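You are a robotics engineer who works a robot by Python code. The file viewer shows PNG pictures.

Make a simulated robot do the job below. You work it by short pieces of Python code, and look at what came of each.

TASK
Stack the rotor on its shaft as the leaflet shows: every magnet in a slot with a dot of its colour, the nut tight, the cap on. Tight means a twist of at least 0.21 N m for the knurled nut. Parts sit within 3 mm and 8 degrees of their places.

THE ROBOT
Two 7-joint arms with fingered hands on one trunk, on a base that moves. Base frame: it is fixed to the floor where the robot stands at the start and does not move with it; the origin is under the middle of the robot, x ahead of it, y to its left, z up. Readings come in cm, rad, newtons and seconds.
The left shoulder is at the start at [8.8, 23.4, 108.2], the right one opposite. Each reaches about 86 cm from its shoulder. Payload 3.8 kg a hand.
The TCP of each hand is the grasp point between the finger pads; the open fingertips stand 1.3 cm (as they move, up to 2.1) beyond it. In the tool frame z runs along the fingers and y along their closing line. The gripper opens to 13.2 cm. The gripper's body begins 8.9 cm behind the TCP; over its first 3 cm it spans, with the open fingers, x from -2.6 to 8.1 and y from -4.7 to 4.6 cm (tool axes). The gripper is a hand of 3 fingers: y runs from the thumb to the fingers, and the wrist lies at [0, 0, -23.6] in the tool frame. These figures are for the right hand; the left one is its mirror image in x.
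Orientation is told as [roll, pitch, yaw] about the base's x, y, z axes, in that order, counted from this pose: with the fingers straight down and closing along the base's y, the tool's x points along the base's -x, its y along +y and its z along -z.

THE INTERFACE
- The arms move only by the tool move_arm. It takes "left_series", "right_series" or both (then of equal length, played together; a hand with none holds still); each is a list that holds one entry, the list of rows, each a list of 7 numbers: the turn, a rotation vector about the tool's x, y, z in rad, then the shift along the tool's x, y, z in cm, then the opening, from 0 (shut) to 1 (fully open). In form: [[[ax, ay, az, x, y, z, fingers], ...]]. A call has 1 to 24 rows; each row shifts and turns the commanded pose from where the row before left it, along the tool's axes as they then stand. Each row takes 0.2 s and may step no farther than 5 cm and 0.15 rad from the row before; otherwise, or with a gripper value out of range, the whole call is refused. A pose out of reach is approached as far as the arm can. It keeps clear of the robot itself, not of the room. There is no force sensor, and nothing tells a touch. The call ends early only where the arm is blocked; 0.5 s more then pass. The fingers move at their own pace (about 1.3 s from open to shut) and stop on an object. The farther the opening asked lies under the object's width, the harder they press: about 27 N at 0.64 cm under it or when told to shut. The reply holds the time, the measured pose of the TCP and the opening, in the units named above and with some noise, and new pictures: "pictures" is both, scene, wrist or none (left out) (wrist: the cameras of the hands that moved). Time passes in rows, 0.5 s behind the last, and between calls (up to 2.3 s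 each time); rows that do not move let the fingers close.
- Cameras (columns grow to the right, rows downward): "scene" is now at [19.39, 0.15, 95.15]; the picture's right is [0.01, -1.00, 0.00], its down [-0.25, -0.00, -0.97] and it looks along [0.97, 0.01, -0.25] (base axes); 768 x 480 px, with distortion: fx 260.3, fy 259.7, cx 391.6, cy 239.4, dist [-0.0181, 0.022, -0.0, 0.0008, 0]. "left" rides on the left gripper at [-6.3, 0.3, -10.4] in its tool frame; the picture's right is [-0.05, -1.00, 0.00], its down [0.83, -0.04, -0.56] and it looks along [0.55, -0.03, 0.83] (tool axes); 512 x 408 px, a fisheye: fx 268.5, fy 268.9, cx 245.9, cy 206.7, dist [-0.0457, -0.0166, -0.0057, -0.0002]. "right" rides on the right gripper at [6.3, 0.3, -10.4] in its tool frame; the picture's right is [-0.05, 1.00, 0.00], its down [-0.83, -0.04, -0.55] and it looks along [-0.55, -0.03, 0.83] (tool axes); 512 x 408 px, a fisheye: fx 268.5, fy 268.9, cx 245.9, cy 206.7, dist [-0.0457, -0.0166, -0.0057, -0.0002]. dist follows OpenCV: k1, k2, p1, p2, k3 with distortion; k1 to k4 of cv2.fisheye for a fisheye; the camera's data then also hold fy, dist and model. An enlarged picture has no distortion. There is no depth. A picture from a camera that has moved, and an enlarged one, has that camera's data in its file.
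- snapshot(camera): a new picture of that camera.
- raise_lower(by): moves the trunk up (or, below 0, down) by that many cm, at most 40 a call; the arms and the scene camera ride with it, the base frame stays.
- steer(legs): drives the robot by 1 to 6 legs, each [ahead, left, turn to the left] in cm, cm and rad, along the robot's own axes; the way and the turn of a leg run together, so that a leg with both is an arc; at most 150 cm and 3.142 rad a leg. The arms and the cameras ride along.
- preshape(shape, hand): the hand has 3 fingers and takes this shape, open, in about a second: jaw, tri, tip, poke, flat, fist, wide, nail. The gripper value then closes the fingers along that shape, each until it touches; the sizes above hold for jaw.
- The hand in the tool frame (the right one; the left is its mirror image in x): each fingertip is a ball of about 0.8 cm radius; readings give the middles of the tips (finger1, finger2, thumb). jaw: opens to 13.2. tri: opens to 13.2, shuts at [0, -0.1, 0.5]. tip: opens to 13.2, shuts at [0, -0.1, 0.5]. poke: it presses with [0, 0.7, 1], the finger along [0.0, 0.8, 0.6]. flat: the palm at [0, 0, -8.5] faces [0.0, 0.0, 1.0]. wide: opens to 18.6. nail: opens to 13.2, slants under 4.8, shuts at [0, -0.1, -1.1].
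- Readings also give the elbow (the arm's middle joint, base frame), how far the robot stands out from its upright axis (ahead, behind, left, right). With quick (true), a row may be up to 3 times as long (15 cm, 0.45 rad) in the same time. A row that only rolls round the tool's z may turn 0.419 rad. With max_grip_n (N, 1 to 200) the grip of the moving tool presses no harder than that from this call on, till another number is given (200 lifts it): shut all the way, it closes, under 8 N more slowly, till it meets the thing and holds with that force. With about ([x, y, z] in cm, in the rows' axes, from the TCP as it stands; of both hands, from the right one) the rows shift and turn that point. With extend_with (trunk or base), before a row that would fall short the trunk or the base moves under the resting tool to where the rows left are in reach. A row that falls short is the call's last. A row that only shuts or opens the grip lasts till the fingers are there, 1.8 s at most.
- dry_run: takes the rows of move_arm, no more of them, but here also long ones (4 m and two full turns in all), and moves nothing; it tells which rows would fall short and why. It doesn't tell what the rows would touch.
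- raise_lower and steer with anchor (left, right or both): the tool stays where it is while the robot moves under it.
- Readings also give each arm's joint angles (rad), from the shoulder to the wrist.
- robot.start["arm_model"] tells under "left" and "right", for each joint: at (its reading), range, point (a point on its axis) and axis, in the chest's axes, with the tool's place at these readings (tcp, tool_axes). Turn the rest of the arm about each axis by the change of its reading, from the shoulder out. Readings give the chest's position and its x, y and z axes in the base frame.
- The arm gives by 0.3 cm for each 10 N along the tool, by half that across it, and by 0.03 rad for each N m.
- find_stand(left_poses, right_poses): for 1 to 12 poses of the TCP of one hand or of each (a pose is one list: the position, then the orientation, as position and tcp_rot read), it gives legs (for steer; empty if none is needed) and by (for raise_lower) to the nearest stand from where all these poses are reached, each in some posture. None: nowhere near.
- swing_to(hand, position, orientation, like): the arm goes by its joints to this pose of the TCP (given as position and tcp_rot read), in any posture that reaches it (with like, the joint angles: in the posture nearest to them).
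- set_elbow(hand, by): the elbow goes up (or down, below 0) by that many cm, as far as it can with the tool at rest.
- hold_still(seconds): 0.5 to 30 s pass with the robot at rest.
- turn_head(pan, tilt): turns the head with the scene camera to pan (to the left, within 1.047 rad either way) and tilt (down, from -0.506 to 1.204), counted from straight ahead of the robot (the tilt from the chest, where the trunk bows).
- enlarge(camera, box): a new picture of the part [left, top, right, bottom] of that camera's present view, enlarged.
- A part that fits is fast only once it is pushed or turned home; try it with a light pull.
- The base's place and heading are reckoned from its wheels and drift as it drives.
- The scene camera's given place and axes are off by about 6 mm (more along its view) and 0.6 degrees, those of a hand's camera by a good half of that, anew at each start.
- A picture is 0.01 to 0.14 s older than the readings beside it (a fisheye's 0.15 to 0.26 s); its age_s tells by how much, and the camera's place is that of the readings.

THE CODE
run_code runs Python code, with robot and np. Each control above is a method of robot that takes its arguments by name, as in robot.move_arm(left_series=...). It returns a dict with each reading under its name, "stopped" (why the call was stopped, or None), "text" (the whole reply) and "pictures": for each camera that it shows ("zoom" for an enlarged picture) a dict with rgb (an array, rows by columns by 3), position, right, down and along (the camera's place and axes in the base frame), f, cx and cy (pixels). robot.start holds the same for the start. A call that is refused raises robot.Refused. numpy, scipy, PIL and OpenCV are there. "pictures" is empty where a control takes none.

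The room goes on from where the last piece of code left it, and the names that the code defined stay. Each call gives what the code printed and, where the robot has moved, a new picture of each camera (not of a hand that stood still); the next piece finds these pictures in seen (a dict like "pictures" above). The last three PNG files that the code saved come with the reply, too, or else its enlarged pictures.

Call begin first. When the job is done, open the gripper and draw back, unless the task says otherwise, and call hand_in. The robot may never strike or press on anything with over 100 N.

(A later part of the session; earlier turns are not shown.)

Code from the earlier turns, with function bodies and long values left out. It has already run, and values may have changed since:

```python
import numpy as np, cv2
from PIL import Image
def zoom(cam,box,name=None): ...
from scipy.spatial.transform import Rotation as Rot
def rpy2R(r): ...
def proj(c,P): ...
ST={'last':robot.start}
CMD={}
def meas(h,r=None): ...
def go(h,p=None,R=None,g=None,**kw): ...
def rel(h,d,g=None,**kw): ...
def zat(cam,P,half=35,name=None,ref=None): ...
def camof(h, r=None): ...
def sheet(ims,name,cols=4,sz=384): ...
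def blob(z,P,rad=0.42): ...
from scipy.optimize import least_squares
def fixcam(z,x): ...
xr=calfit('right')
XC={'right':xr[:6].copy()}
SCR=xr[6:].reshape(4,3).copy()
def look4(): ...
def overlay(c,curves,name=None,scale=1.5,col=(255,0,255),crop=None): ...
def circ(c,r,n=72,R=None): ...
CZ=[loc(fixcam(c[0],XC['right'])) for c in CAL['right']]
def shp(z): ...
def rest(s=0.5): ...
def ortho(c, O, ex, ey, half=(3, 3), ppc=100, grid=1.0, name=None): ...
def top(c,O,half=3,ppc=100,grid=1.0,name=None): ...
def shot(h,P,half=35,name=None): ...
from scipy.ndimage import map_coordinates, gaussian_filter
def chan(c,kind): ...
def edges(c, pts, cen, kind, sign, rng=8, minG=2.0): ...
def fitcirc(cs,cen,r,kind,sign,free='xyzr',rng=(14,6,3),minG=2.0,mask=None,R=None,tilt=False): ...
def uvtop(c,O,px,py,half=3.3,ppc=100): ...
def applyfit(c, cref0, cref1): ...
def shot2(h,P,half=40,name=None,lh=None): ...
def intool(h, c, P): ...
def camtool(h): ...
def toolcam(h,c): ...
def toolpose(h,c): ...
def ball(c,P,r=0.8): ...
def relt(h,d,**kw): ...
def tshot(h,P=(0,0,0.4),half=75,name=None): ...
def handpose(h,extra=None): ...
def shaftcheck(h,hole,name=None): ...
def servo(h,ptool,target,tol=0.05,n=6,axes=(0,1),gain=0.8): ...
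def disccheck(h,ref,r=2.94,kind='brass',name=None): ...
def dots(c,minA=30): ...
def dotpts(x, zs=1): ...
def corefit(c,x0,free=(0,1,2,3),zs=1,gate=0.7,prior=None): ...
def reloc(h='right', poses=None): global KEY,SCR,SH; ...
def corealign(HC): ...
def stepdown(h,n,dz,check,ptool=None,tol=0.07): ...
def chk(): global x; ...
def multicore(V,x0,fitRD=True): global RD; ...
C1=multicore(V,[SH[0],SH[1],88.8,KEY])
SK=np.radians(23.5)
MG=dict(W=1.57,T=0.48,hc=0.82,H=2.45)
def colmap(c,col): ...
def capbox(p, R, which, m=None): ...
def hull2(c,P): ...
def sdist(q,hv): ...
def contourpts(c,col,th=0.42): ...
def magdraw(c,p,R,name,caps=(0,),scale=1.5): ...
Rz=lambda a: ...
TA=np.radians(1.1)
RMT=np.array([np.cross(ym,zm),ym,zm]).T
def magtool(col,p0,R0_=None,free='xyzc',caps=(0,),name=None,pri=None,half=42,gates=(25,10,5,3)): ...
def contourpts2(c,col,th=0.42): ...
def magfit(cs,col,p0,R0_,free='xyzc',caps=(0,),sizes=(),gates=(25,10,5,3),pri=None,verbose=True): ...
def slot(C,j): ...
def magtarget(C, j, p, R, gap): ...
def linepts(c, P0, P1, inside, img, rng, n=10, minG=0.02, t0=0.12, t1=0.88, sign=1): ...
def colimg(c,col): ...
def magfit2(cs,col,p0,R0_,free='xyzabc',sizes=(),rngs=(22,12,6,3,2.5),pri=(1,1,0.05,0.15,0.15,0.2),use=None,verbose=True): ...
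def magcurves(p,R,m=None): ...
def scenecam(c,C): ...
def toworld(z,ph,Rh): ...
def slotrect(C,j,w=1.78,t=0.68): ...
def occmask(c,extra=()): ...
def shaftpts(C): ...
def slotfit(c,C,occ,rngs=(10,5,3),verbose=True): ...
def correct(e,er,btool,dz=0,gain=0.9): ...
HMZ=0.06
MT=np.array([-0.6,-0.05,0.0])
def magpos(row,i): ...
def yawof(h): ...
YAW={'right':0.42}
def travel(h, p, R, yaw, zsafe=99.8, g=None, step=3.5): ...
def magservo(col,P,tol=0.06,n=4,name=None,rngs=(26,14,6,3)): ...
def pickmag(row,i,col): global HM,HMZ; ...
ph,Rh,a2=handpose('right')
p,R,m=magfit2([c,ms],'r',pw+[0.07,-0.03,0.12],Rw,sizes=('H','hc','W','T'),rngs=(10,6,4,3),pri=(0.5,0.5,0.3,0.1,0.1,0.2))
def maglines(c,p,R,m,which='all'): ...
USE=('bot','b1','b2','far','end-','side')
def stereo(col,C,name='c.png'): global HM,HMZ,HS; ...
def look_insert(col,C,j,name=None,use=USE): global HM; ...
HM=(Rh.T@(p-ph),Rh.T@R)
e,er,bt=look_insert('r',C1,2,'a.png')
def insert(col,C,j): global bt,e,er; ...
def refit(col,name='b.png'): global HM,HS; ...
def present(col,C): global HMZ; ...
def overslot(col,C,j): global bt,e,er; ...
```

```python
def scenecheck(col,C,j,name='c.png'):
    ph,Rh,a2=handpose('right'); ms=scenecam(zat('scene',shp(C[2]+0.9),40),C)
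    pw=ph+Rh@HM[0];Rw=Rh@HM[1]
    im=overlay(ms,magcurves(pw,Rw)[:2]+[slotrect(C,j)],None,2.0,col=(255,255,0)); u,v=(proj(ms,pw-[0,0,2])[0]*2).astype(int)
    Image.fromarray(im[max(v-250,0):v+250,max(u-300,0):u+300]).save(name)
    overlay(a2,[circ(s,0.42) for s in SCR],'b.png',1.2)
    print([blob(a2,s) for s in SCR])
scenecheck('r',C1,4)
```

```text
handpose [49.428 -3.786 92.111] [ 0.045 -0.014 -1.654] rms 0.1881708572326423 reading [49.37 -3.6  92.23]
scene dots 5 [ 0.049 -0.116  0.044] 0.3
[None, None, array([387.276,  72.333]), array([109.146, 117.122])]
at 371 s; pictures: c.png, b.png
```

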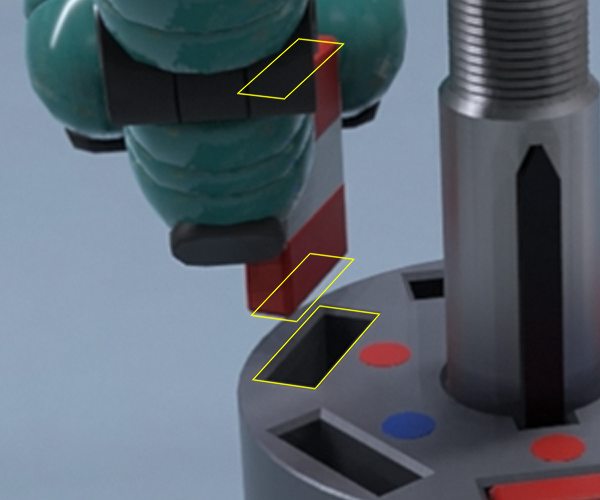

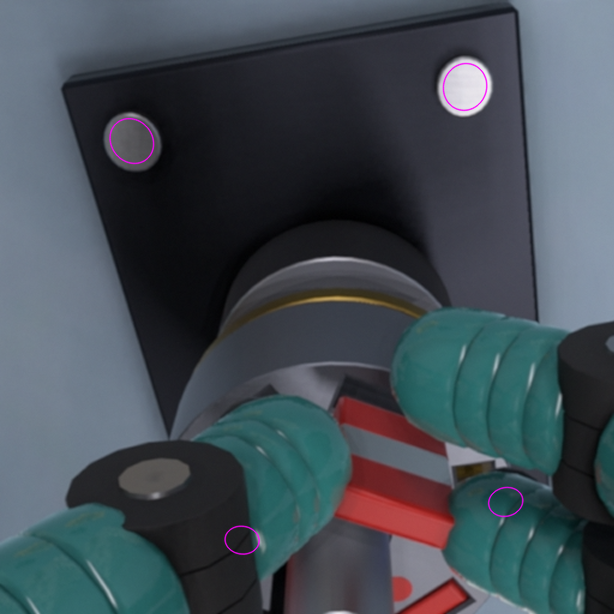

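```python
insert('r',C1,4)
```

```text
handpose [49.511 -3.919 91.584] [ 0.041 -0.016 -1.656] rms 0.16998201743560185 reading [49.45 -3.83 91.82]
mag [-0.639  0.029  0.111] dturn [ 0.004  0.014 -0.009] {} bot:11/-0.4 b1:12/-0.1 b2:12/0.2 far:12/0.2 end-:7/0.7 side:5/1.9
slotfit offset [-0.092  0.049] n 48 med 1.13
   ERR radial 0.016 tangential 0.103 gap 0.206 turn [ 0.001 -0.006  0.003] w 0.88
handpose [49.396 -3.857 91.824] [ 0.05  -0.017 -1.655] rms 0.05076086185226516 reading [49.23 -3.72 91.93]
mag [-0.639  0.029  0.111] dturn [ 0.003  0.014 -0.009] {} bot:11/-0.3 b1:12/-0.0 b2:12/0.2 far:12/0.1 end-:7/0.7 side:5/2.2
slotfit offset [-0.027  0.026] n 55 med 0.89
   ERR radial 0.023 tangential -0.074 gap 0.448 turn [0.003 0.003 0.001] w 0.88
no landmarks
handpose [49.564 -3.801 91.849] [ 0.052 -0.018 -1.655] rms None reading [49.29 -3.82 91.81]
mag [-0.64   0.03   0.111] dturn [ 0.003  0.014 -0.01 ] {} bot:11/-0.4 b1:12/-0.1 b2:12/0.2 far:12/0.2 end-:7/0.6 side:5/2.3
slotfit offset [ 0.064 -0.002] n 53 med 0.52
   ERR radial -0.088 tangential -0.039 gap 0.474 turn [0.004 0.005 0.001] w 0.88
handpose [49.44  -3.974 91.598] [ 0.041 -0.015 -1.656] rms 0.14650704563131167 reading [49.33 -3.86 91.65]
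mag [-0.639  0.029  0.111] dturn [ 0.003  0.014 -0.009] {} bot:11/-0.4 b1:12/-0.1 b2:12/0.2 far:12/0.1 end-:7/0.7 side:5/2.1
slotfit offset [-0.037  0.02 ] n 55 med 0.65
   ERR radial 0.098 tangential 0.005 gap 0.221 turn [-0.    -0.006  0.002] w 0.88
handpose [49.487 -3.842 91.721] [ 0.042 -0.011 -1.651] rms 0.09497172539765125 reading [49.29 -3.74 91.9 ]
mag [-0.639  0.03   0.111] dturn [ 0.003  0.014 -0.01 ] {} bot:11/-0.4 b1:12/-0.1 b2:12/0.2 far:12/0.2 end-:7/0.7 side:5/2.3
slotfit offset [-0.032  0.025] n 54 med 0.72
   ERR radial -0.044 tangential -0.017 gap 0.340 turn [-0.003 -0.004 -0.003] w 0.88
handpose [49.45  -3.923 91.645] [ 0.051 -0.011 -1.65 ] rms 0.03192399479036004 reading [49.27 -3.91 91.54]
mag [-0.639  0.028  0.111] dturn [ 0.004  0.015 -0.009] {} bot:11/-0.4 b1:12/-0.1 b2:12/0.2 far:12/0.2 end-:7/0.8 side:5/1.9
slotfit offset [-0.041 -0.052] n 51 med 0.45
   ERR radial -0.038 tangential -0.024 gap 0.264 turn [-0.004  0.004 -0.003] w 0.88
handpose [49.454 -3.969 91.305] [ 0.052 -0.01  -1.649] rms 0.12165172905281749 reading [49.38 -3.76 91.41]
mag [-0.639  0.029  0.111] dturn [ 0.003  0.014 -0.01 ] {} bot:11/-0.3 b1:12/-0.1 b2:12/0.2 far:12/0.1 end-:7/0.7 side:5/1.9
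slotfit offset [-0.017  0.027] n 54 med 0.49
   ERR radial 0.079 tangential 0.027 gap -0.075 turn [-0.003  0.006 -0.005] w 0.88
no landmarks
handpose [49.521 -3.791 91.553] [ 0.043 -0.019 -1.658] rms None reading [49.36 -3.75 91.52]
mag [-0.639  0.029  0.111] dturn [ 0.003  0.015 -0.009] {} bot:11/-0.3 b1:12/-0.1 b2:12/0.2 far:12/0.2 end-:7/0.6 side:5/2.0
slotfit offset [0.02  0.062] n 53 med 0.9
   ERR radial -0.031 tangential -0.035 gap 0.178 turn [ 0.004 -0.004  0.004] w 0.88
handpose [49.462 -3.9   91.103] [ 0.041 -0.019 -1.658] rms 0.1454890140187795 reading [49.42 -3.77 91.27]
mag [-0.646  0.029  0.11 ] dturn [ 0.003  0.008 -0.008] {} bot:10/0.2 b1:12/0.3 b2:12/0.1 far:12/-0.0 end-:7/0.4 side:6/0.4
slotfit offset [-0.05   0.095] n 49 med 0.88
   ERR radial 0.112 tangential 0.050 gap -0.271 turn [ 0.011 -0.006  0.006] w 0.88
handpose [49.465 -3.803 91.075] [ 0.043 -0.017 -1.659] rms 0.03144996157263724 reading [49.35 -3.6  91.02]
mag [-0.64   0.042  0.112] dturn [ 0.002 -0.015 -0.012] {} b1:12/-0.1 b2:12/0.1 far:12/0.2 end-:7/0.0
slotfit offset [-0.028 -0.039] n 41 med 0.32
   ERR radial -0.048 tangential -0.044 gap -0.300 turn [ 0.031 -0.005  0.004] w 0.88
handpose [49.49  -3.754 90.72 ] [ 0.043 -0.02  -1.658] rms 0.019638003717354642 reading [49.35 -3.74 90.56]
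mag [-0.64   0.043  0.113] dturn [ 0.004 -0.031 -0.015] {} b1:12/-0.5 b2:12/0.0 far:12/0.4 end-:7/0.0
slotfit offset [-0.007 -0.041] n 34 med 0.49
   ERR radial -0.052 tangential -0.050 gap -0.653 turn [ 0.05  -0.009  0.   ] w 0.88
at 386 s; pictures: scene, right, a.png, b.png, c.png
```

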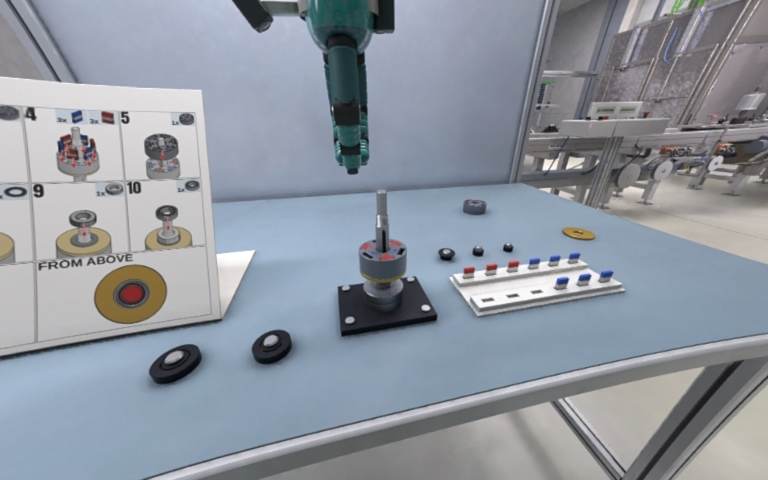

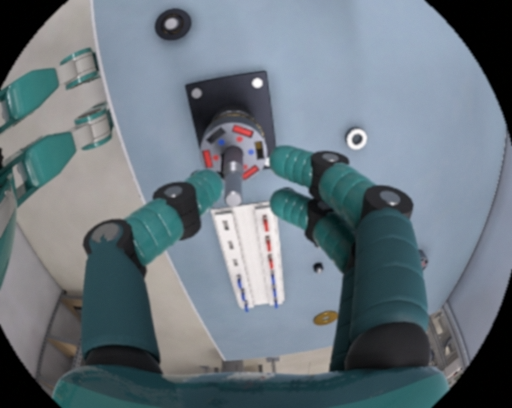

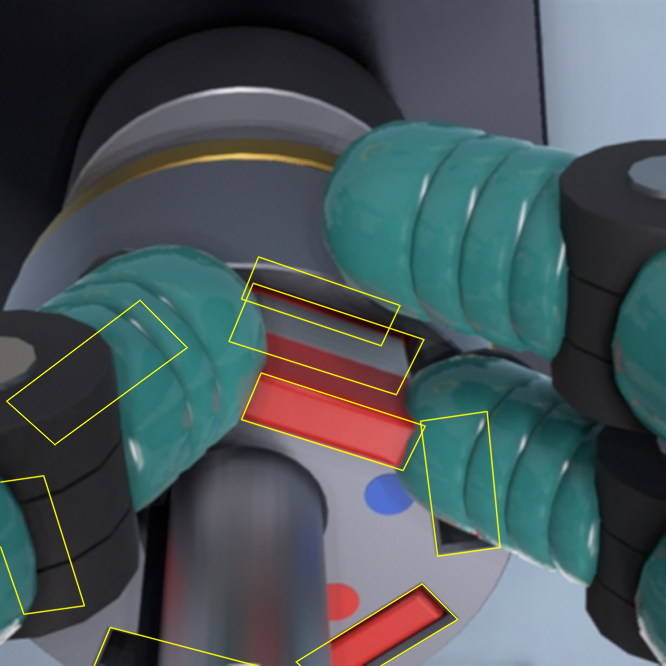

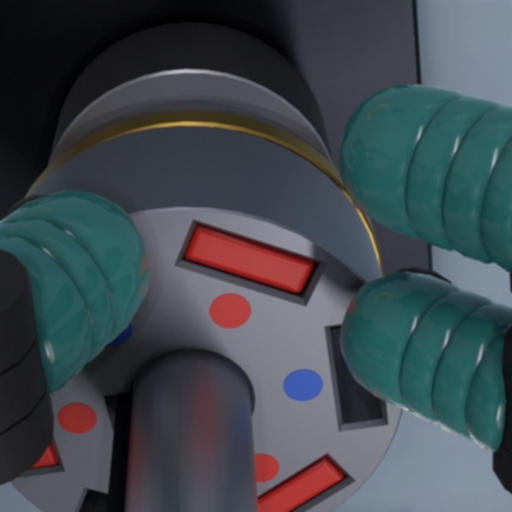

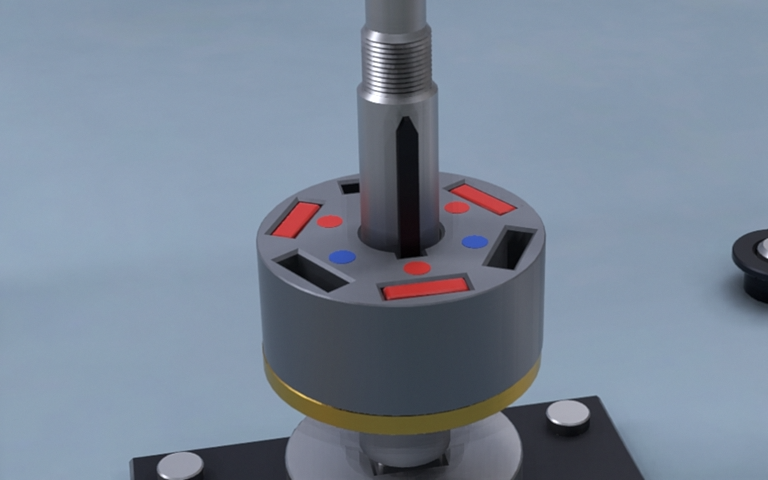

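```python
blob_old=blob
def blob(z,P,rad=0.42):
    P=np.array(P,float); uv=proj(z,P)[0]; H,W=z['rgb'].shape[:2]
    if not(0<uv[0]<W and 0<uv[1]<H): return None
    g=np.log(gaussian_filter(z['rgb'].astype(float).mean(2),0.7)+25)
    ring=proj(z,circ(P,0.5,48)[:-1])-uv; rp=np.linalg.norm(ring,axis=1)
    # coarse: best shift of a bright disc on dark ground
    best=None; st=max(1,rp.mean()/6)
    sh=np.array([[a,b] for a in np.arange(-6,7)*st for b in np.arange(-6,7)*st])
    def samp(Q): return map_coordinates(g,[Q[...,1],Q[...,0]],order=1,mode='nearest')
    sc=np.percentile(samp(uv+sh[:,None]+ring[None]*0.72)-samp(uv+sh[:,None]+ring[None]*1.3),20,axis=1)+0.3*(samp(uv+sh[:,None]+ring[None]*0.88)-samp(uv+sh[:,None]+ring[None]*1.12)).mean(1)
    if sc.max()<0.3: return None
    c=uv+sh[sc.argmax()]; k=1.0
    t=np.roll(ring,-1,0)-np.roll(ring,1,0); n=np.stack([t[:,1],-t[:,0]],1); n/=np.linalg.norm(n,axis=1,keepdims=True); n*=np.sign((n*ring).sum(1))[:,None]
    for rg in [max(4,rp.mean()*0.3),3]:
        s=np.arange(-rg,rg+.01,0.25); pr=samp(c+k*ring[:,None]+s[None,:,None]*n[:,None]); d=gaussian_filter(-np.gradient(pr,0.25,axis=1),(0,2))
        j=d.argmax(1); ok=(d.max(1)>0.06)&(j>0)&(j<len(s)-1)
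        if ok.sum()<34: return None
        A=np.c_[n,(n*ring).sum(1)][ok]; b=s[j][ok]
        f=least_squares(lambda y:A@y-b,np.zeros(3),loss='cauchy',f_scale=0.5); c=c+f.x[:2]; k+=f.x[2]
    if np.median(np.abs(f.fun))>0.6 or not 0.85<k<1.15: return None
    return c
dd=[]
for cz in CZ:
    pass
S0=xr[6:].reshape(4,3)
for cz in CZ:
    for j in range(4):
        a,b=blob_old(cz,S0[j]),blob(cz,S0[j])
        if a is not None and b is not None: dd.append(b-a)
        elif a is not None: print('lost',j)
dd=np.array(dd); print(len(dd),dd.mean(0),dd.std(0))
def jointfit(a,c,C,pw,Rw):
    # a: screw picture, c: close picture, both with the pose from the readings
    scr=[(SCR[j],blob(a,SCR[j])) for j in range(4)]; scr=[s for s in scr if s[1] is not None]
    g=np.log(gaussian_filter(c['rgb'].astype(float).mean(2),0.7)+10); segs=[]
    for j in range(6):
        r=slotrect(C,j); s,_=slot(C,j)
        for k in range(4): segs.append((r[k],r[k+1],s,-1,10 if k%2==0 else 4))
    rim=circ(C[:3],2.924,48)
    for k in range(48): segs.append((rim[k],rim[k+1],np.array(C[:3]),0,2))
    y=np.zeros(8); pri=np.array([0.08]*3+[0.0025]*3+[0.035]*2)
    def rs(y): return np.concatenate([(proj(fixcam(a,y),P)[0]-uv)/0.5 for P,uv in scr]+[y/pri])
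    y=least_squares(rs,y).x
    occ=occmask(c,[capbox(pw,Rw,2)]); occ|=occmask(fixcam(c,y),[shaftpts(C)])
    for rg in (9,5,3):
        E=[]; D=np.r_[y[6:],0]; cc=fixcam(c,y)
        for A,B,I,sg,n in segs:
            for t,q,nn in linepts(cc,A+D,B+D,I+D,g,rg,n,0.035,sign=sg):
                if not occ[int(q[1]),int(q[0])]: E.append((A+(B-A)*t,q,nn))
        P=np.array([e[0] for e in E]);Q=np.array([e[1] for e in E]);N=np.array([e[2] for e in E])
        def raw(y): return ((proj(fixcam(c,y),P+np.r_[y[6:],0])-Q)*N).sum(1)
        def res(y):
            o=raw(y); fs=max(0.7,rg/4); return np.r_[np.sign(o)*fs*np.sqrt(np.log1p((o/fs)**2))/0.8,rs(y)]
        y=least_squares(res,y,x_scale=pri).x
    C2=np.array(C,float);C2[:2]+=y[6:]
    return fixcam(c,y),C2,'screws %d edges %d med %.2f core %s'%(len(scr),len(E),np.median(np.abs(raw(y))),y[6:])
def screwshot(h):
    cn=camof(h); uv=proj(cn,SCR); lo=np.maximum(uv.min(0)-16,0); hi=np.minimum(uv.max(0)+16,[512,408])
    return fixcam(zoom(h,[int(lo[0]),int(lo[1]),int(hi[0]),int(hi[1])]),XC[h])
def look_insert(col,C,j,name=None,use=USE):
    global HM
    a=screwshot('right'); ph,Rh=toolpose('right',a)
    z=tshot('right',[-0.9,0,2.0],58)
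    p,R,m=magfit2([z],col,[HM[0][0],HM[0][1],HS[0][2]],HS[1],rngs=(10,6,3,2.5),pri=(0.5,0.5,0.015,0.008,0.015,0.03),use=use,verbose=False); HM=(p,R)
    c,C2,info=jointfit(a,toworld(z,ph,Rh),C,ph+Rh@p,Rh@R)
    ph,Rh=toolpose('right',c); pw=ph+Rh@p; Rw=Rh@R
    s,a=slot(C2,j); b=pw-Rw[:,2]*MG['H']; o=np.array([np.cos(a),np.sin(a),0]); tt=np.array([-o[1],o[0],0])
    sg=np.sign(Rw[:,0]@o); Rd=np.array([o*sg,np.cross([0,0,1],o*sg),[0,0,1]]).T; er=Rot.from_matrix(Rd@Rw.T).as_rotvec()
    e=s-b; print('rad %.3f tan %.3f gap %.3f'%(e@o,e@tt,-e[2]),'turn',er,'| held',p,'|',info,'| z-read %.2f'%(ph[2]-meas('right')[0][2]))
    if name: overlay(c,[slotrect(C2,k) for k in range(6)]+magcurves(pw,Rw)[:2],name,1.3,col=(255,255,0))
    return e,er,Rh.T@(b-ph)
pickmag(0,3,'b'); present('b',C1); overslot('b',C1,1)
```

```text
lost 1
lost 3
lost 1
lost 3
47 [ 0.043 -0.153] [0.131 0.2  ]
mag [-0.331 -0.247  1.615] dturn [0.   0.   0.01] {} b2:12/0.0 end-:7/-0.1 end+:1/-0.8
mag [-0.459 -0.077  1.545] dturn [0.    0.    0.008] {} b2:12/-0.0 end-:7/-0.1 end+:1/-0.3
mag [-0.603 -0.055  1.67 ] dturn [0.    0.    0.011] {} b2:12/-0.0 end-:7/-0.0 end+:1/-0.5
mag [-0.499 -0.035  0.765] dturn [0.    0.    0.004] {} b2:12/0.0 end-:7/-0.0 end+:2/-1.6
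mag [-0.496 -0.026  0.765] dturn [0.    0.    0.005] {} b2:12/0.0 end-:6/-0.0 end+:2/-1.6
mag [-0.496 -0.026  0.77 ] dturn [0.    0.    0.004] {} b2:12/-0.1 end-:6/-0.0 end+:2/-1.8
mag [-0.658 -0.053  0.78 ] dturn [0.    0.    0.007] {} b2:12/-0.0 end-:7/0.1 end+:2/-0.6
mag [-0.675 -0.051  0.015] dturn [0.    0.    0.007] {} b2:12/0.1 end-:7/0.1 end+:2/-1.3
mag [-0.579 -0.015  0.05 ] dturn [0.    0.    0.004] {} b2:12/-0.1 end-:6/-0.0 end+:2/-0.9
0.78 [[1.21, 1.16, 0.5], [-1.24, 1.19, 0.49], [0.06, -1.28, 0.52]]
mag [-0.862 -0.011  0.109] dturn [-0.002 -0.002  0.018] {} far:1/-0.0 end-:1/0.0
0.79 [[1.21, 1.16, 0.5], [-1.24, 1.19, 0.49], [0.06, -1.28, 0.52]]
mag [-0.769 -0.066 -0.003] dturn [-0.005  0.084  0.106] {} bot:8/-0.1 far:2/-0.2 end-:1/0.0 side:1/0.1
handpose [ 51.099 -10.426  92.081] [-0.001  0.001  2.515] rms 0.09932431295458673 reading [ 51.13 -10.38  92.08]
scene dots 5 [-0.004 -0.115  0.03 ] 0.3
mag [ 50.183 -10.398  92.742] dturn [ 0.144 -0.245 -0.242] {} bot:11/0.0 far:5/0.1 end-:2/0.5 side:5/0.2 b1:5/-0.9 b2:2/-0.2 side:3/-0.1 sidef:4/1.3
stereo in tool [-0.758  0.514 -0.662] [0.252 0.183 0.358]
Traceback (most recent call last):
  File "code73", line 19, in overslot
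    e,er,bt=look_insert(col,C,j)
            ~~~~~~~~~~~^^^^^^^^^
  File "code76", line 66, in look_insert
    p,R,m=magfit2([z],col,[HM[0][0],HM[0][1],HS[0][2]],HS[1],rngs=(10,6,3,2.5),pri=(0.5,0.5,0.015,0.008,0.015,0.03),use=use,verbose=False); HM=(p,R)
          ~~~~~~~^^^^^^^^^^^^^^^^^^^^^^^^^^^^^^^^^^^^^^^^^^^^^^^^^^^^^^^^^^^^^^^^^^^^^^^^^^^^^^^^^^^^^^^^^^^^^^^^^^^^^^^^^^^^^^^^^^^^^^^^^
  File "code63", line 55, in magfit2
    s=least_squares(res,y,x_scale=0.05); y=s.x
  File "code63", line 53, in res
    o=np.concatenate(raw(y)); fs=max(0.7,rg/4); o=np.sign(o)*fs*np.sqrt(np.log1p((o/fs)**2))
ValueError: need at least one array to concatenate
at 422 s; pictures: scene, right, a.png, b.png
```

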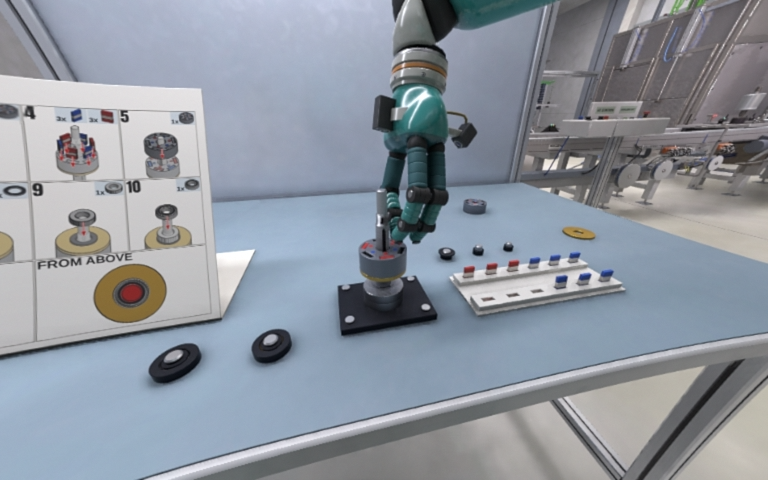

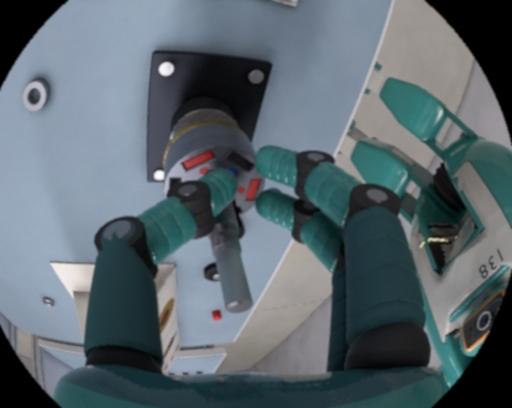

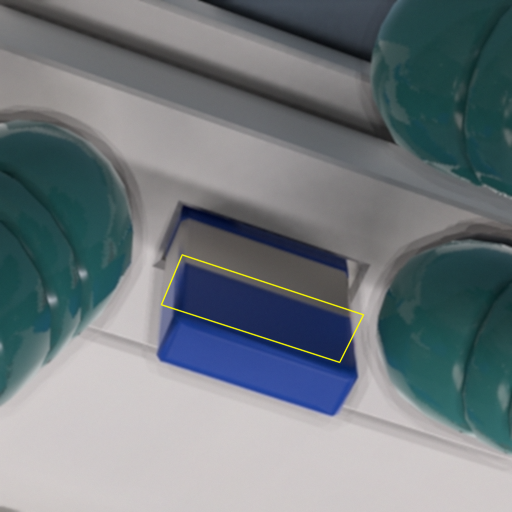

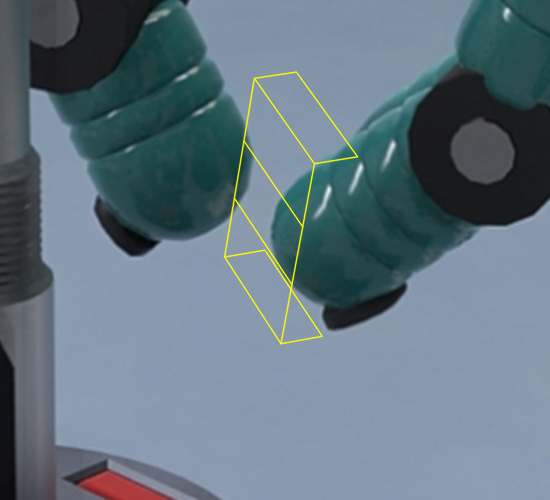

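```python
s,a=slot(C1,1); rel('right',[2.5*np.cos(a),2.5*np.sin(a),1]); 
go('right',[CMD['right']['p'][0],CMD['right']['p'][1],100],rpy2R([0,0,1.5]),0.143); YAW['right']=1.5; rest()
zat('scene',magpos(0,3),35,'c.png'); zat('scene',shp(88.5),40,'b.png')
def coarse(z,col,p0,R,caps=(0,),rng=0.7,step=0.04):
    img=np.clip(colmap(z,col),0,0.6).astype(np.float32); H,W=img.shape
    # shifting in the picture stands in for shifting in x,y
    hv=hull2(z,capbox(np.array(p0,float),R,0)); m=np.zeros((H,W),np.uint8); cv2.fillConvexPoly(m,np.round(hv).astype(np.int32),1)
    ring=cv2.dilate(m,np.ones((21,21)))-m; K=m/m.sum()-ring/ring.sum()
    from scipy.signal import fftconvolve
    sc=fftconvolve(img,K[::-1,::-1],mode='full'); J=np.array([proj(z,np.array(p0)+d)[0]-proj(z,p0)[0] for d in ([0.1,0,0],[0,0.1,0])]).T*10
    g=np.arange(-rng,rng+.001,step); best=(-9,None)
    for dx in g:
        for dy in g:
            u,v=np.round(J@[dx,dy]).astype(int); s=sc[H-1+v,W-1+u]
            if s>best[0]: best=(s,np.array(p0)+[dx,dy,0])
    return best[1],best[0]
def magservo(col,P,tol=0.06,n=5,name=None):
    for i in range(n):
        zt=0.5*(meas('right')[0][2]+CMD['right']['p'][2])-P[2]
        z=tshot('right',[MT[0],MT[1],zt+0.8],42)
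        p0,sc=coarse(z,col,[MT[0],MT[1],zt],RMT)
        if sc<0.3: raise Exception('no magnet seen %.2f'%sc)
        p,R,m=magfit2([z],col,p0,RMT,'xyc',rngs=(10,6,3),use=('b2','far','end'),pri=(2,2,1,1,1,0.03),verbose=False)
        print('tray',p,round(sc,2),(p-p0)[:2])
        if np.abs(p-p0).max()>0.15: raise Exception('fits disagree')
        if name: overlay(z,magcurves(p,R)[:1],name,1.0,col=(255,255,0))
        e=(p-MT)*[1,1,0]
        if np.abs(e).max()<tol or i==n-1: break
        relt('right',e*0.8,quiet=True); rest()
    return p,R
def pickmag(row,i,col):
    global HM,HMZ
    P=magpos(row,i); Rg=rpy2R([0,0,SK+TA])
    travel('right',P-Rg@MT,Rg,SK+TA,g=0.143)
    go('right',P-Rg@MT+[0,0,4],quiet=True); go('right',P-Rg@MT+[0,0,1.7],quiet=True); rest()
    p,R=magservo(col,P,0.08)
    if np.abs((p-MT)[:2]).max()>0.15: raise Exception('not centred')
    rel('right',[0,0,-0.9],quiet=True); rest(); magservo(col,P,0.08)
    rel('right',[0,0,-0.8],quiet=True); rest(); p,R=magservo(col,P,0.07,name='a.png')
    if np.abs((p-MT)[:2]).max()>0.12: raise Exception('not centred')
    go('right',g=0.06,max_grip_n=8,quiet=True); rest(1.5)
    rel('right',[0,0,1.5],step=0.3,quiet=True); rel('right',[0,0,6],step=2,quiet=True); rest()
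    z=tshot('right',[-0.6,0,1.2],42,'b.png'); p0,sc=coarse(z,col,[-0.64,0.05,0],RMT,rng=0.3)
    print('held',p0,round(sc,2),ST['last']['right_width'],ST['last']['right_fingertips'])
    if sc<0.25: raise Exception('not held')
def refit(col,name='b.png'):
    global HM,HS
    z=tshot('right',[-0.6,0,1.2],42); p0,sc=coarse(z,col,[-0.64,0.05,0],RMT,rng=0.3)
    if sc<0.25: raise Exception('not held')
    p,R,m=magfit2([z],col,p0,RMT,rngs=(14,8,4,2.5),pri=(0.5,0.5,0.03,0.02,0.05,0.2),use=USE); HM=(p,R); HS=HM
_present=present
def present(col,C):
    _present(col,C)
    if np.abs(HM[0]-[-0.63,0.05,0]).max()>0.3 or np.abs(Rot.from_matrix(HM[1]@RMT.T).as_rotvec()).max()>0.15: raise Exception('odd pose in hand')
```

```text
right t 422.3 pos [ 46.36 -10.88  92.23] rpy [ 0.214 -0.221  1.803] w 0.81 err [-0.138  0.322 -0.142] rerr [-0.    -0.004 -0.004] stopped None
right t 423.6 pos [ 46.26 -11.04 100.07] rpy [-0.001 -0.003  1.496] w 1.88 err [-0.238  0.162  0.07 ] rerr [ 0.003 -0.001 -0.004] stopped None
at 424 s; pictures: scene, right, c.png, b.png
```

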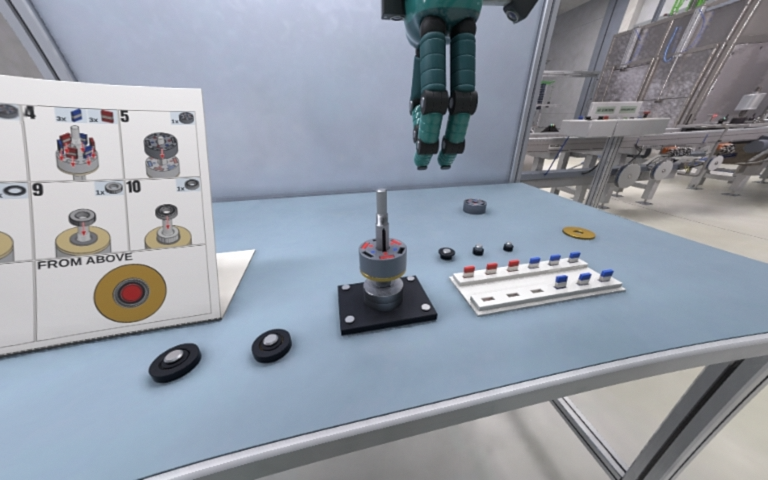

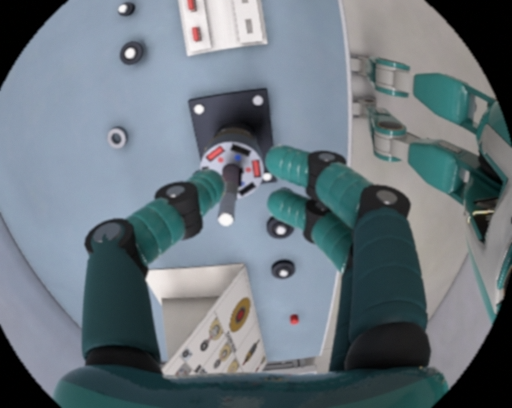

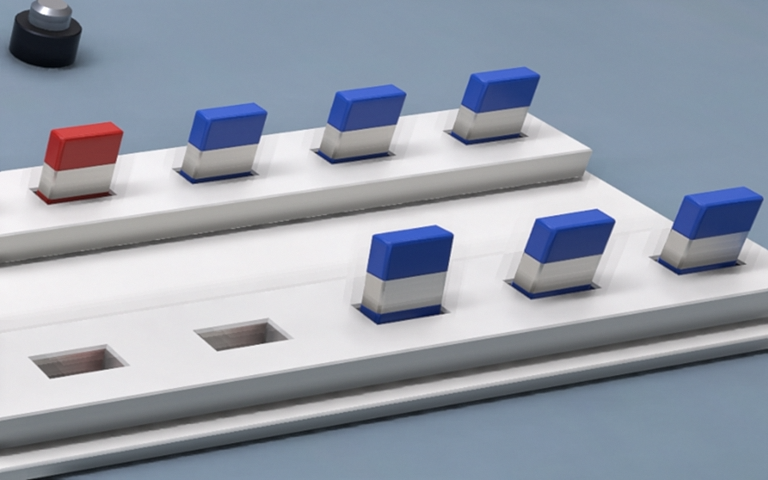

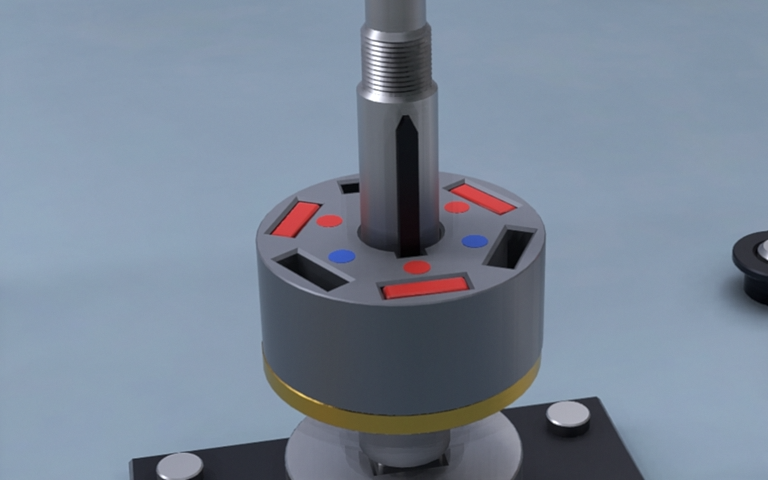

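```python
P=magpos(0,3)
travel('right',P+[0,-1,0],rpy2R([0,0,1.57]),1.57,g=0.5); go('right',P+[0,-1,6]); rest()
w1=shot('right',P,40,'a.png')
go('right',P+[-1,0,6],rpy2R([0,0,0.3])); YAW['right']=0.3; rest()
w2=shot('right',P,40,'b.png')
for w in [w1,w2]:
    p0,sc=coarse(w,'b',P,Rz(TA)); print(p0-P,sc)
p,R,m=magfit2([w1,w2],'b',p0,Rz(TA),'xyzabc',rngs=(14,8,4,3),use=('b1','b2','far','end'),pri=(1,1,0.1,0.2,0.2,0.1))
print(p-P,Rot.from_matrix(R).as_rotvec())
sheet([overlay(w,magcurves(p,R),None,1.2,col=(255,255,0)) for w in [w1,w2]],'a.png',2,600)
```

```text
right t 427.1 pos [ 45.03 -32.44  88.97] rpy [0.002 0.001 1.565] w 6.54 err [-0.31   0.068  0.09 ] rerr [-0.001  0.002 -0.005] stopped None
right t 430.1 pos [ 44.29 -31.16  88.85] rpy [0.    0.003 0.292] w 6.54 err [-0.05   0.348 -0.03 ] rerr [-0.001  0.003 -0.008] stopped None
[0.42 0.02 0.  ] 0.46539604908898263
[ 0.22 -0.06  0.  ] 0.4899327800261028
mag [ 45.818 -31.469  82.407] dturn [ 0.     0.168 -0.006] {} b1:12/-0.9 b2:12/-0.0 far:12/-0.0 end-:1/-2.0 b1:12/0.4 b2:12/-0.5 far:12/-0.4 end+:7/-0.1
[ 0.478  0.038 -0.473] [0.002 0.168 0.014]
at 431 s; pictures: scene, right, b.png, a.png
```

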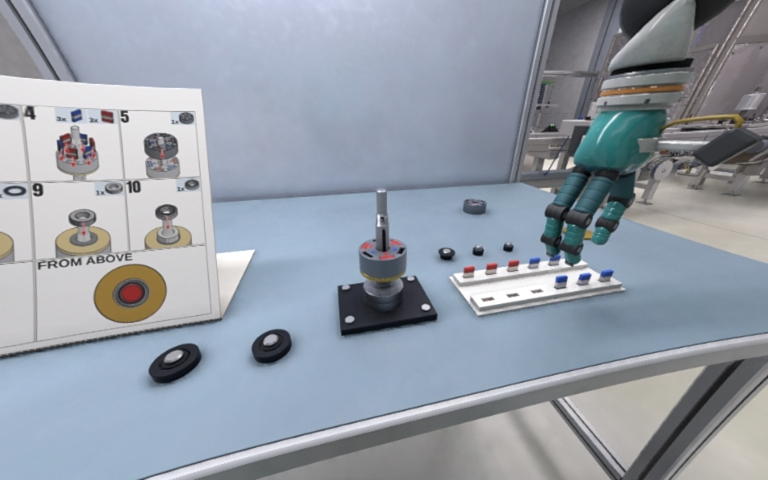

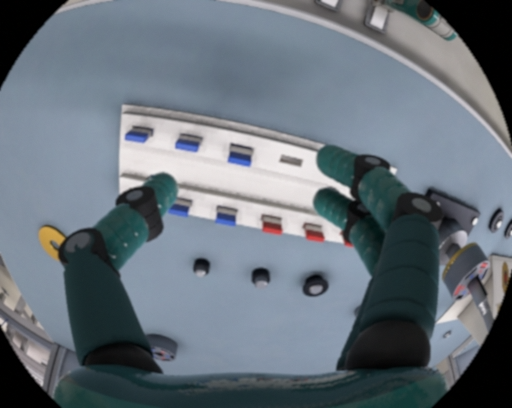

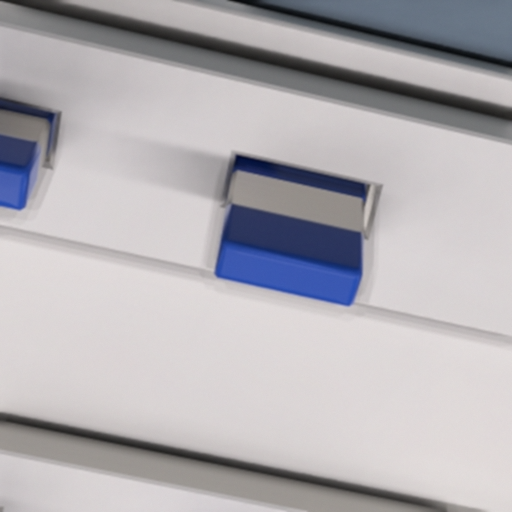

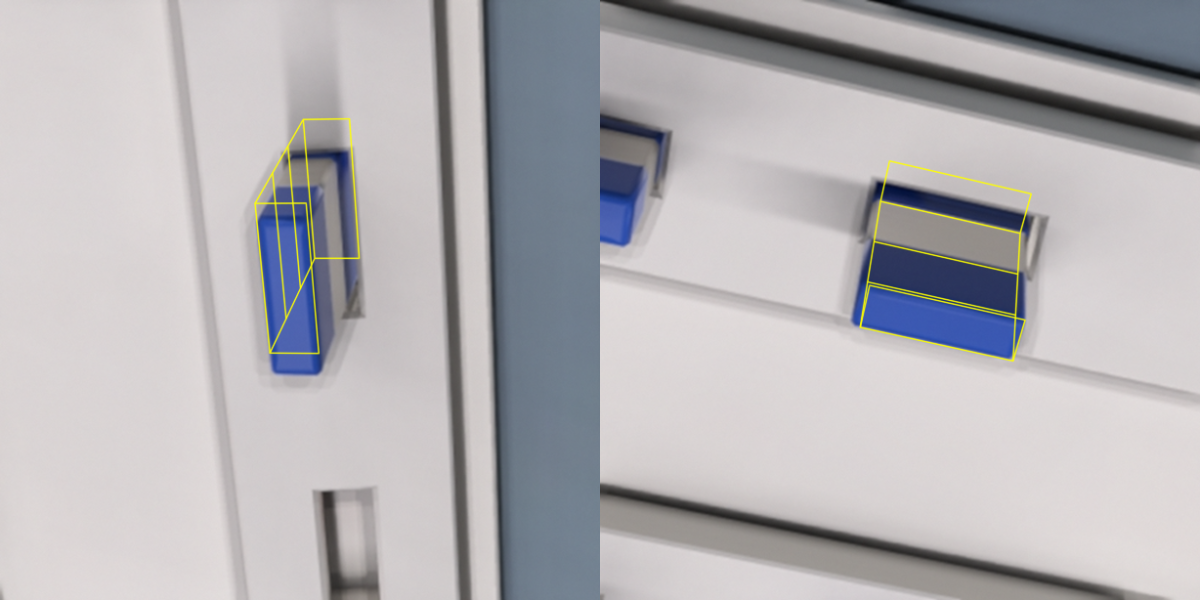

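```python
def magservo(col,P,tol=0.06,n=5,name=None):
    for i in range(n):
        ph=0.5*(meas('right')[0]+CMD['right']['p']); zt=(CMD['right']['R'].T@(P-ph))[2]
        z=tshot('right',[MT[0],MT[1],zt+0.8],42)
        p0,sc=coarse(z,col,[MT[0],MT[1],zt],RMT)
        if sc<0.3: raise Exception('no magnet seen %.2f'%sc)
        p,R,m=magfit2([z],col,p0,RMT,'xyc',rngs=(10,6,3),use=('b2','far','end'),pri=(2,2,1,1,1,0.03),verbose=False)
        print('tray',p,round(sc,2),(p-p0)[:2])
        if np.abs(p-p0).max()>0.15: raise Exception('fits disagree')
        if name: overlay(z,magcurves(p,R),name,1.0,col=(255,255,0))
        e=(p-MT)*[1,1,0]
        if np.abs(e).max()<tol or i==n-1: break
        relt('right',e*0.8,quiet=True); rest()
    return p,R
def pickmag(row,i,col,lean=0.0):
    global HM,HMZ
    P=magpos(row,i)+[2.25*lean,0,0]; Rg=Rot.from_rotvec([0,lean,0]).as_matrix()@rpy2R([0,0,SK+TA]); up=-Rg[:,2]
    travel('right',P-Rg@MT,Rg,SK+TA,g=0.143,zsafe=99.8 if CMD['right']['p'][1]>-14 else 90)
    go('right',P-Rg@MT+4*up,quiet=True); rest(); go('right',P-Rg@MT+1.7*up,quiet=True); rest()
    p,R=magservo(col,P,0.08)
    if np.abs((p-MT)[:2]).max()>0.15: raise Exception('not centred')
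    rel('right',-0.9*up,quiet=True); rest(); magservo(col,P,0.08)
    rel('right',-0.8*up,quiet=True); rest(); p,R=magservo(col,P,0.07,name='a.png')
    if np.abs((p-MT)[:2]).max()>0.12: raise Exception('not centred')
    go('right',g=0.06,max_grip_n=8,quiet=True); rest(1.5)
    rel('right',1.5*up,step=0.3,quiet=True); rel('right',[0,0,6],step=2,quiet=True); rest()
    z=tshot('right',[-0.6,0,1.2],42,'b.png'); p0,sc=coarse(z,col,[-0.64,0.05,0],RMT,rng=0.3)
    print('held',p0,round(sc,2),ST['last']['right_width'],ST['last']['right_fingertips'])
    if sc<0.25: raise Exception('not held')
pickmag(0,3,'b',lean=0.16)
```

```text
tray [-0.6   -0.338  1.615] 0.53 [-0.02   0.012]
tray [-0.588 -0.043  1.668] 0.53 [-0.008  0.027]
tray [-0.635  0.037  0.766] 0.54 [-0.015  0.027]
tray [-0.572 -0.041  0.764] 0.53 [-0.032  0.029]
tray [-0.509 -0.086 -0.06 ] 0.55 [-0.009  0.024]
tray [-0.579 -0.082 -0.068] 0.54 [ 0.001 -0.012]
held [-0.66  0.19  0.  ] 0.44 0.93 [[1.17, 0.78, 0.25], [-1.23, 1.43, 0.53], [-0.03, -1.24, 0.38]]
at 445 s; pictures: scene, right, a.png, b.png
```

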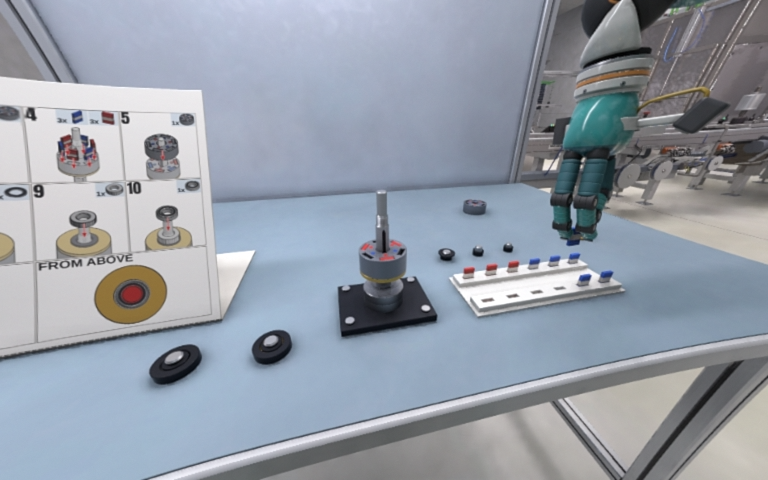

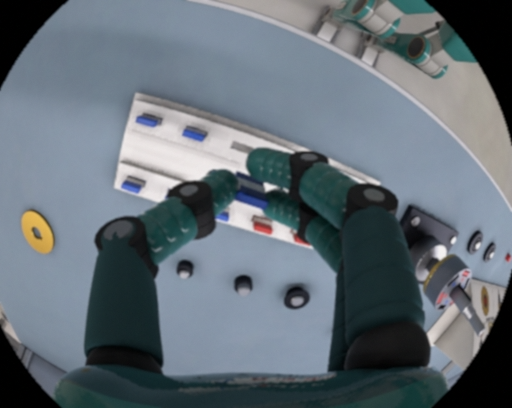

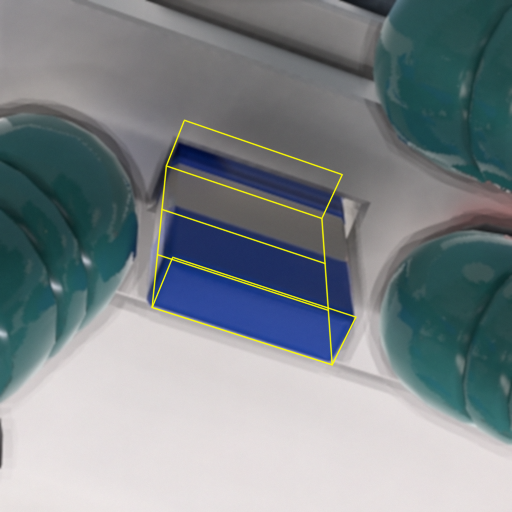

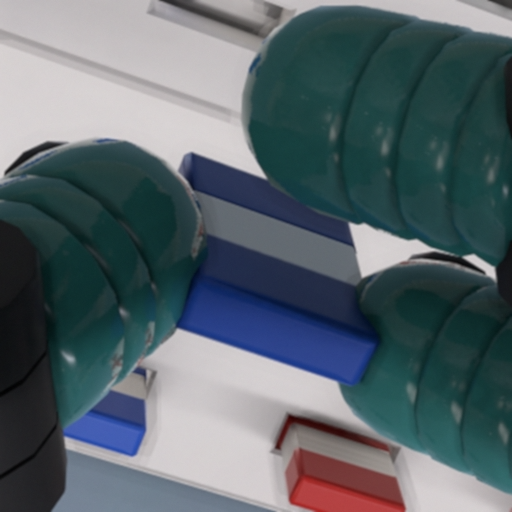

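```python
present('b',C1); overslot('b',C1,1)
```

```text
mag [-0.599  0.14  -0.004] dturn [ 0.003 -0.06   0.006] {} bot:8/-0.0 b1:12/-0.1 b2:12/-0.5 far:12/-0.2 end-:7/-0.2
handpose [ 50.971 -10.484  92.022] [ 0.005 -0.003  2.51 ] rms 0.07945891860021626 reading [ 50.84 -10.46  92.01]
scene dots 5 [ 0.002 -0.123  0.026] 0.33
mag [ 50.487 -10.323  92.216] dturn [ 0.035 -0.044 -0.032] {} bot:10/-0.1 b1:12/-0.3 b2:12/0.1 far:12/0.2 end-:7/-0.9 side:6/0.4 bot:12/0.3 b1:12/-0.1 b2:12/-0.5 far:12/-0.1 end-:7/0.3 side:7/2.5 sidef:5/-0.7
stereo in tool [-0.486  0.156 -0.191] [ 0.059 -0.045  0.036]
rad 0.196 tan 0.135 gap 1.059 turn [-0.003  0.002  0.006] | held [-0.484  0.148 -0.19 ] | screws 2 edges 70 med 0.42 core [0.029 0.018] | z-read -0.06
rad -0.053 tan -0.073 gap 0.501 turn [0.005 0.004 0.003] | held [-0.485  0.143 -0.19 ] | screws 2 edges 59 med 0.58 core [0.021 0.024] | z-read -0.05
at 456 s; pictures: scene, right, b.png, a.png, c.png
```

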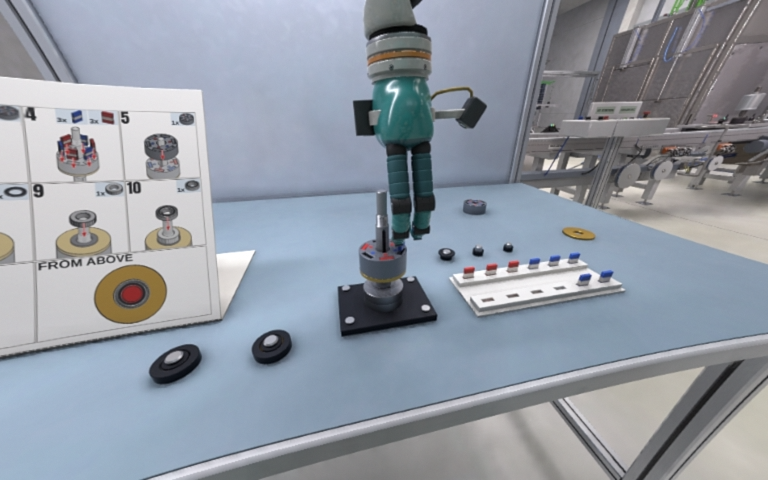

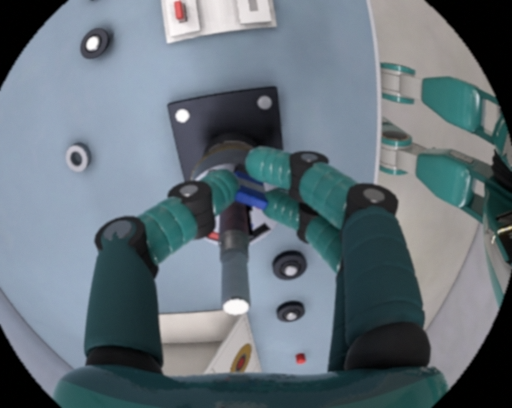

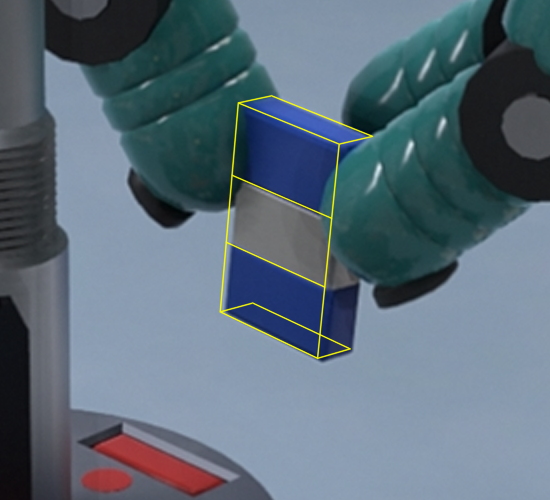

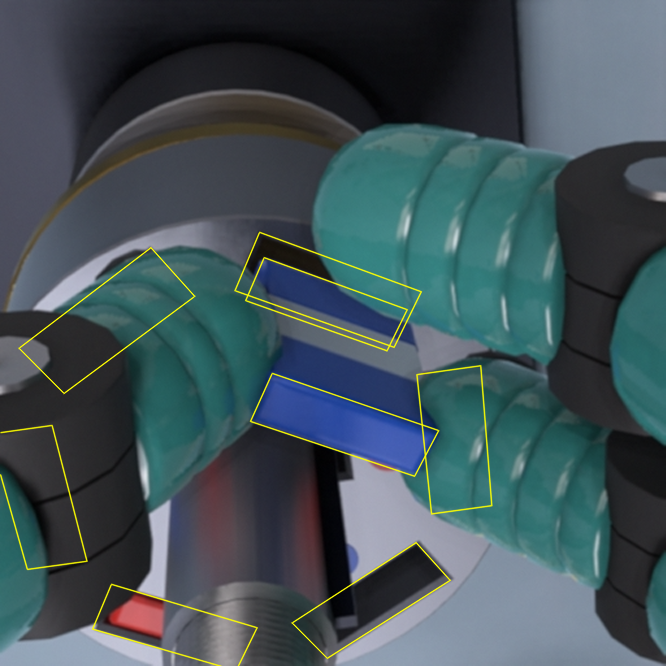

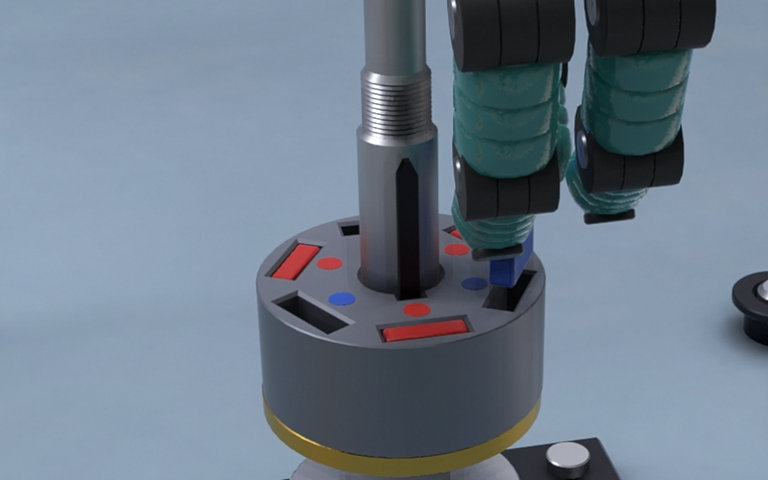

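```python
def insert(col,C,j):
    global e,er,bt
    for gap,tol in [(0.35,0.07),(0.15,0.07)]:
        for k in range(5):
            if np.hypot(e[0],e[1])<tol and abs(-e[2]-gap)<0.14 and np.abs(er).max()<0.025: break
            correct(e,er*0.7,bt,dz=(e[2]+gap)*0.85,gain=0.7); e,er,bt=look_insert(col,C,j,'a.png')
        else:
            if np.hypot(e[0],e[1])>0.09: raise Exception('not centred')
    x0=HM[0][0]; last=-(HS[0][2]+0.77)
    for gap in [-0.2,(last-0.2)/2,last]:
        correct(e,np.zeros(3),bt,dz=e[2]+gap,gain=0.5)
        e,er,bt=look_insert(col,C,j,'a.png',use=USE if gap>-0.3 else ('b1','b2','far','end-'))
        if abs(HM[0][0]-x0)>0.09 or np.abs(er).max()>0.07 or np.hypot(e[0],e[1])>0.2: raise Exception('jam?')
    if e[2]<0.4: raise Exception('not deep')
    go('right',g=0.16,quiet=True); rest(1.0)
    tshot('right',[-0.9,0,2.0],58,'b.png')
    go('right',[CMD['right']['p'][0],CMD['right']['p'][1],99.8],step=2.5,quiet=True); rest()
    zat('scene',shp(C[2]-0.3),40,'c.png')
insert('b',C1,1)
```

```text
rad -0.069 tan 0.031 gap 0.296 turn [0.004 0.004 0.002] | held [-0.485  0.144 -0.19 ] | screws 2 edges 58 med 0.52 core [0.02  0.022] | z-read 0.01
rad 0.039 tan 0.013 gap 0.299 turn [ 0.002 -0.006  0.003] | held [-0.483  0.143 -0.19 ] | screws 2 edges 59 med 0.56 core [0.026 0.026] | z-read -0.06
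rad -0.010 tan -0.016 gap 0.187 turn [-0.008 -0.004 -0.007] | held [-0.484  0.144 -0.19 ] | screws 2 edges 54 med 0.52 core [0.014 0.014] | z-read 0.13
rad 0.013 tan 0.024 gap -0.224 turn [ 0.006 -0.012 -0.01 ] | held [-0.491  0.149 -0.193] | screws 2 edges 43 med 0.47 core [0.032 0.022] | z-read -0.03
rad -0.002 tan -0.012 gap -0.399 turn [ 0.008 -0.013 -0.007] | held [-0.491  0.147 -0.193] | screws 2 edges 36 med 0.83 core [0.027 0.04 ] | z-read 0.09
rad -0.003 tan -0.010 gap -0.543 turn [ 0.009 -0.013 -0.008] | held [-0.491  0.147 -0.193] | screws 2 edges 36 med 0.75 core [0.022 0.025] | z-read 0.09
at 466 s; pictures: scene, right, a.png, b.png, c.png
```

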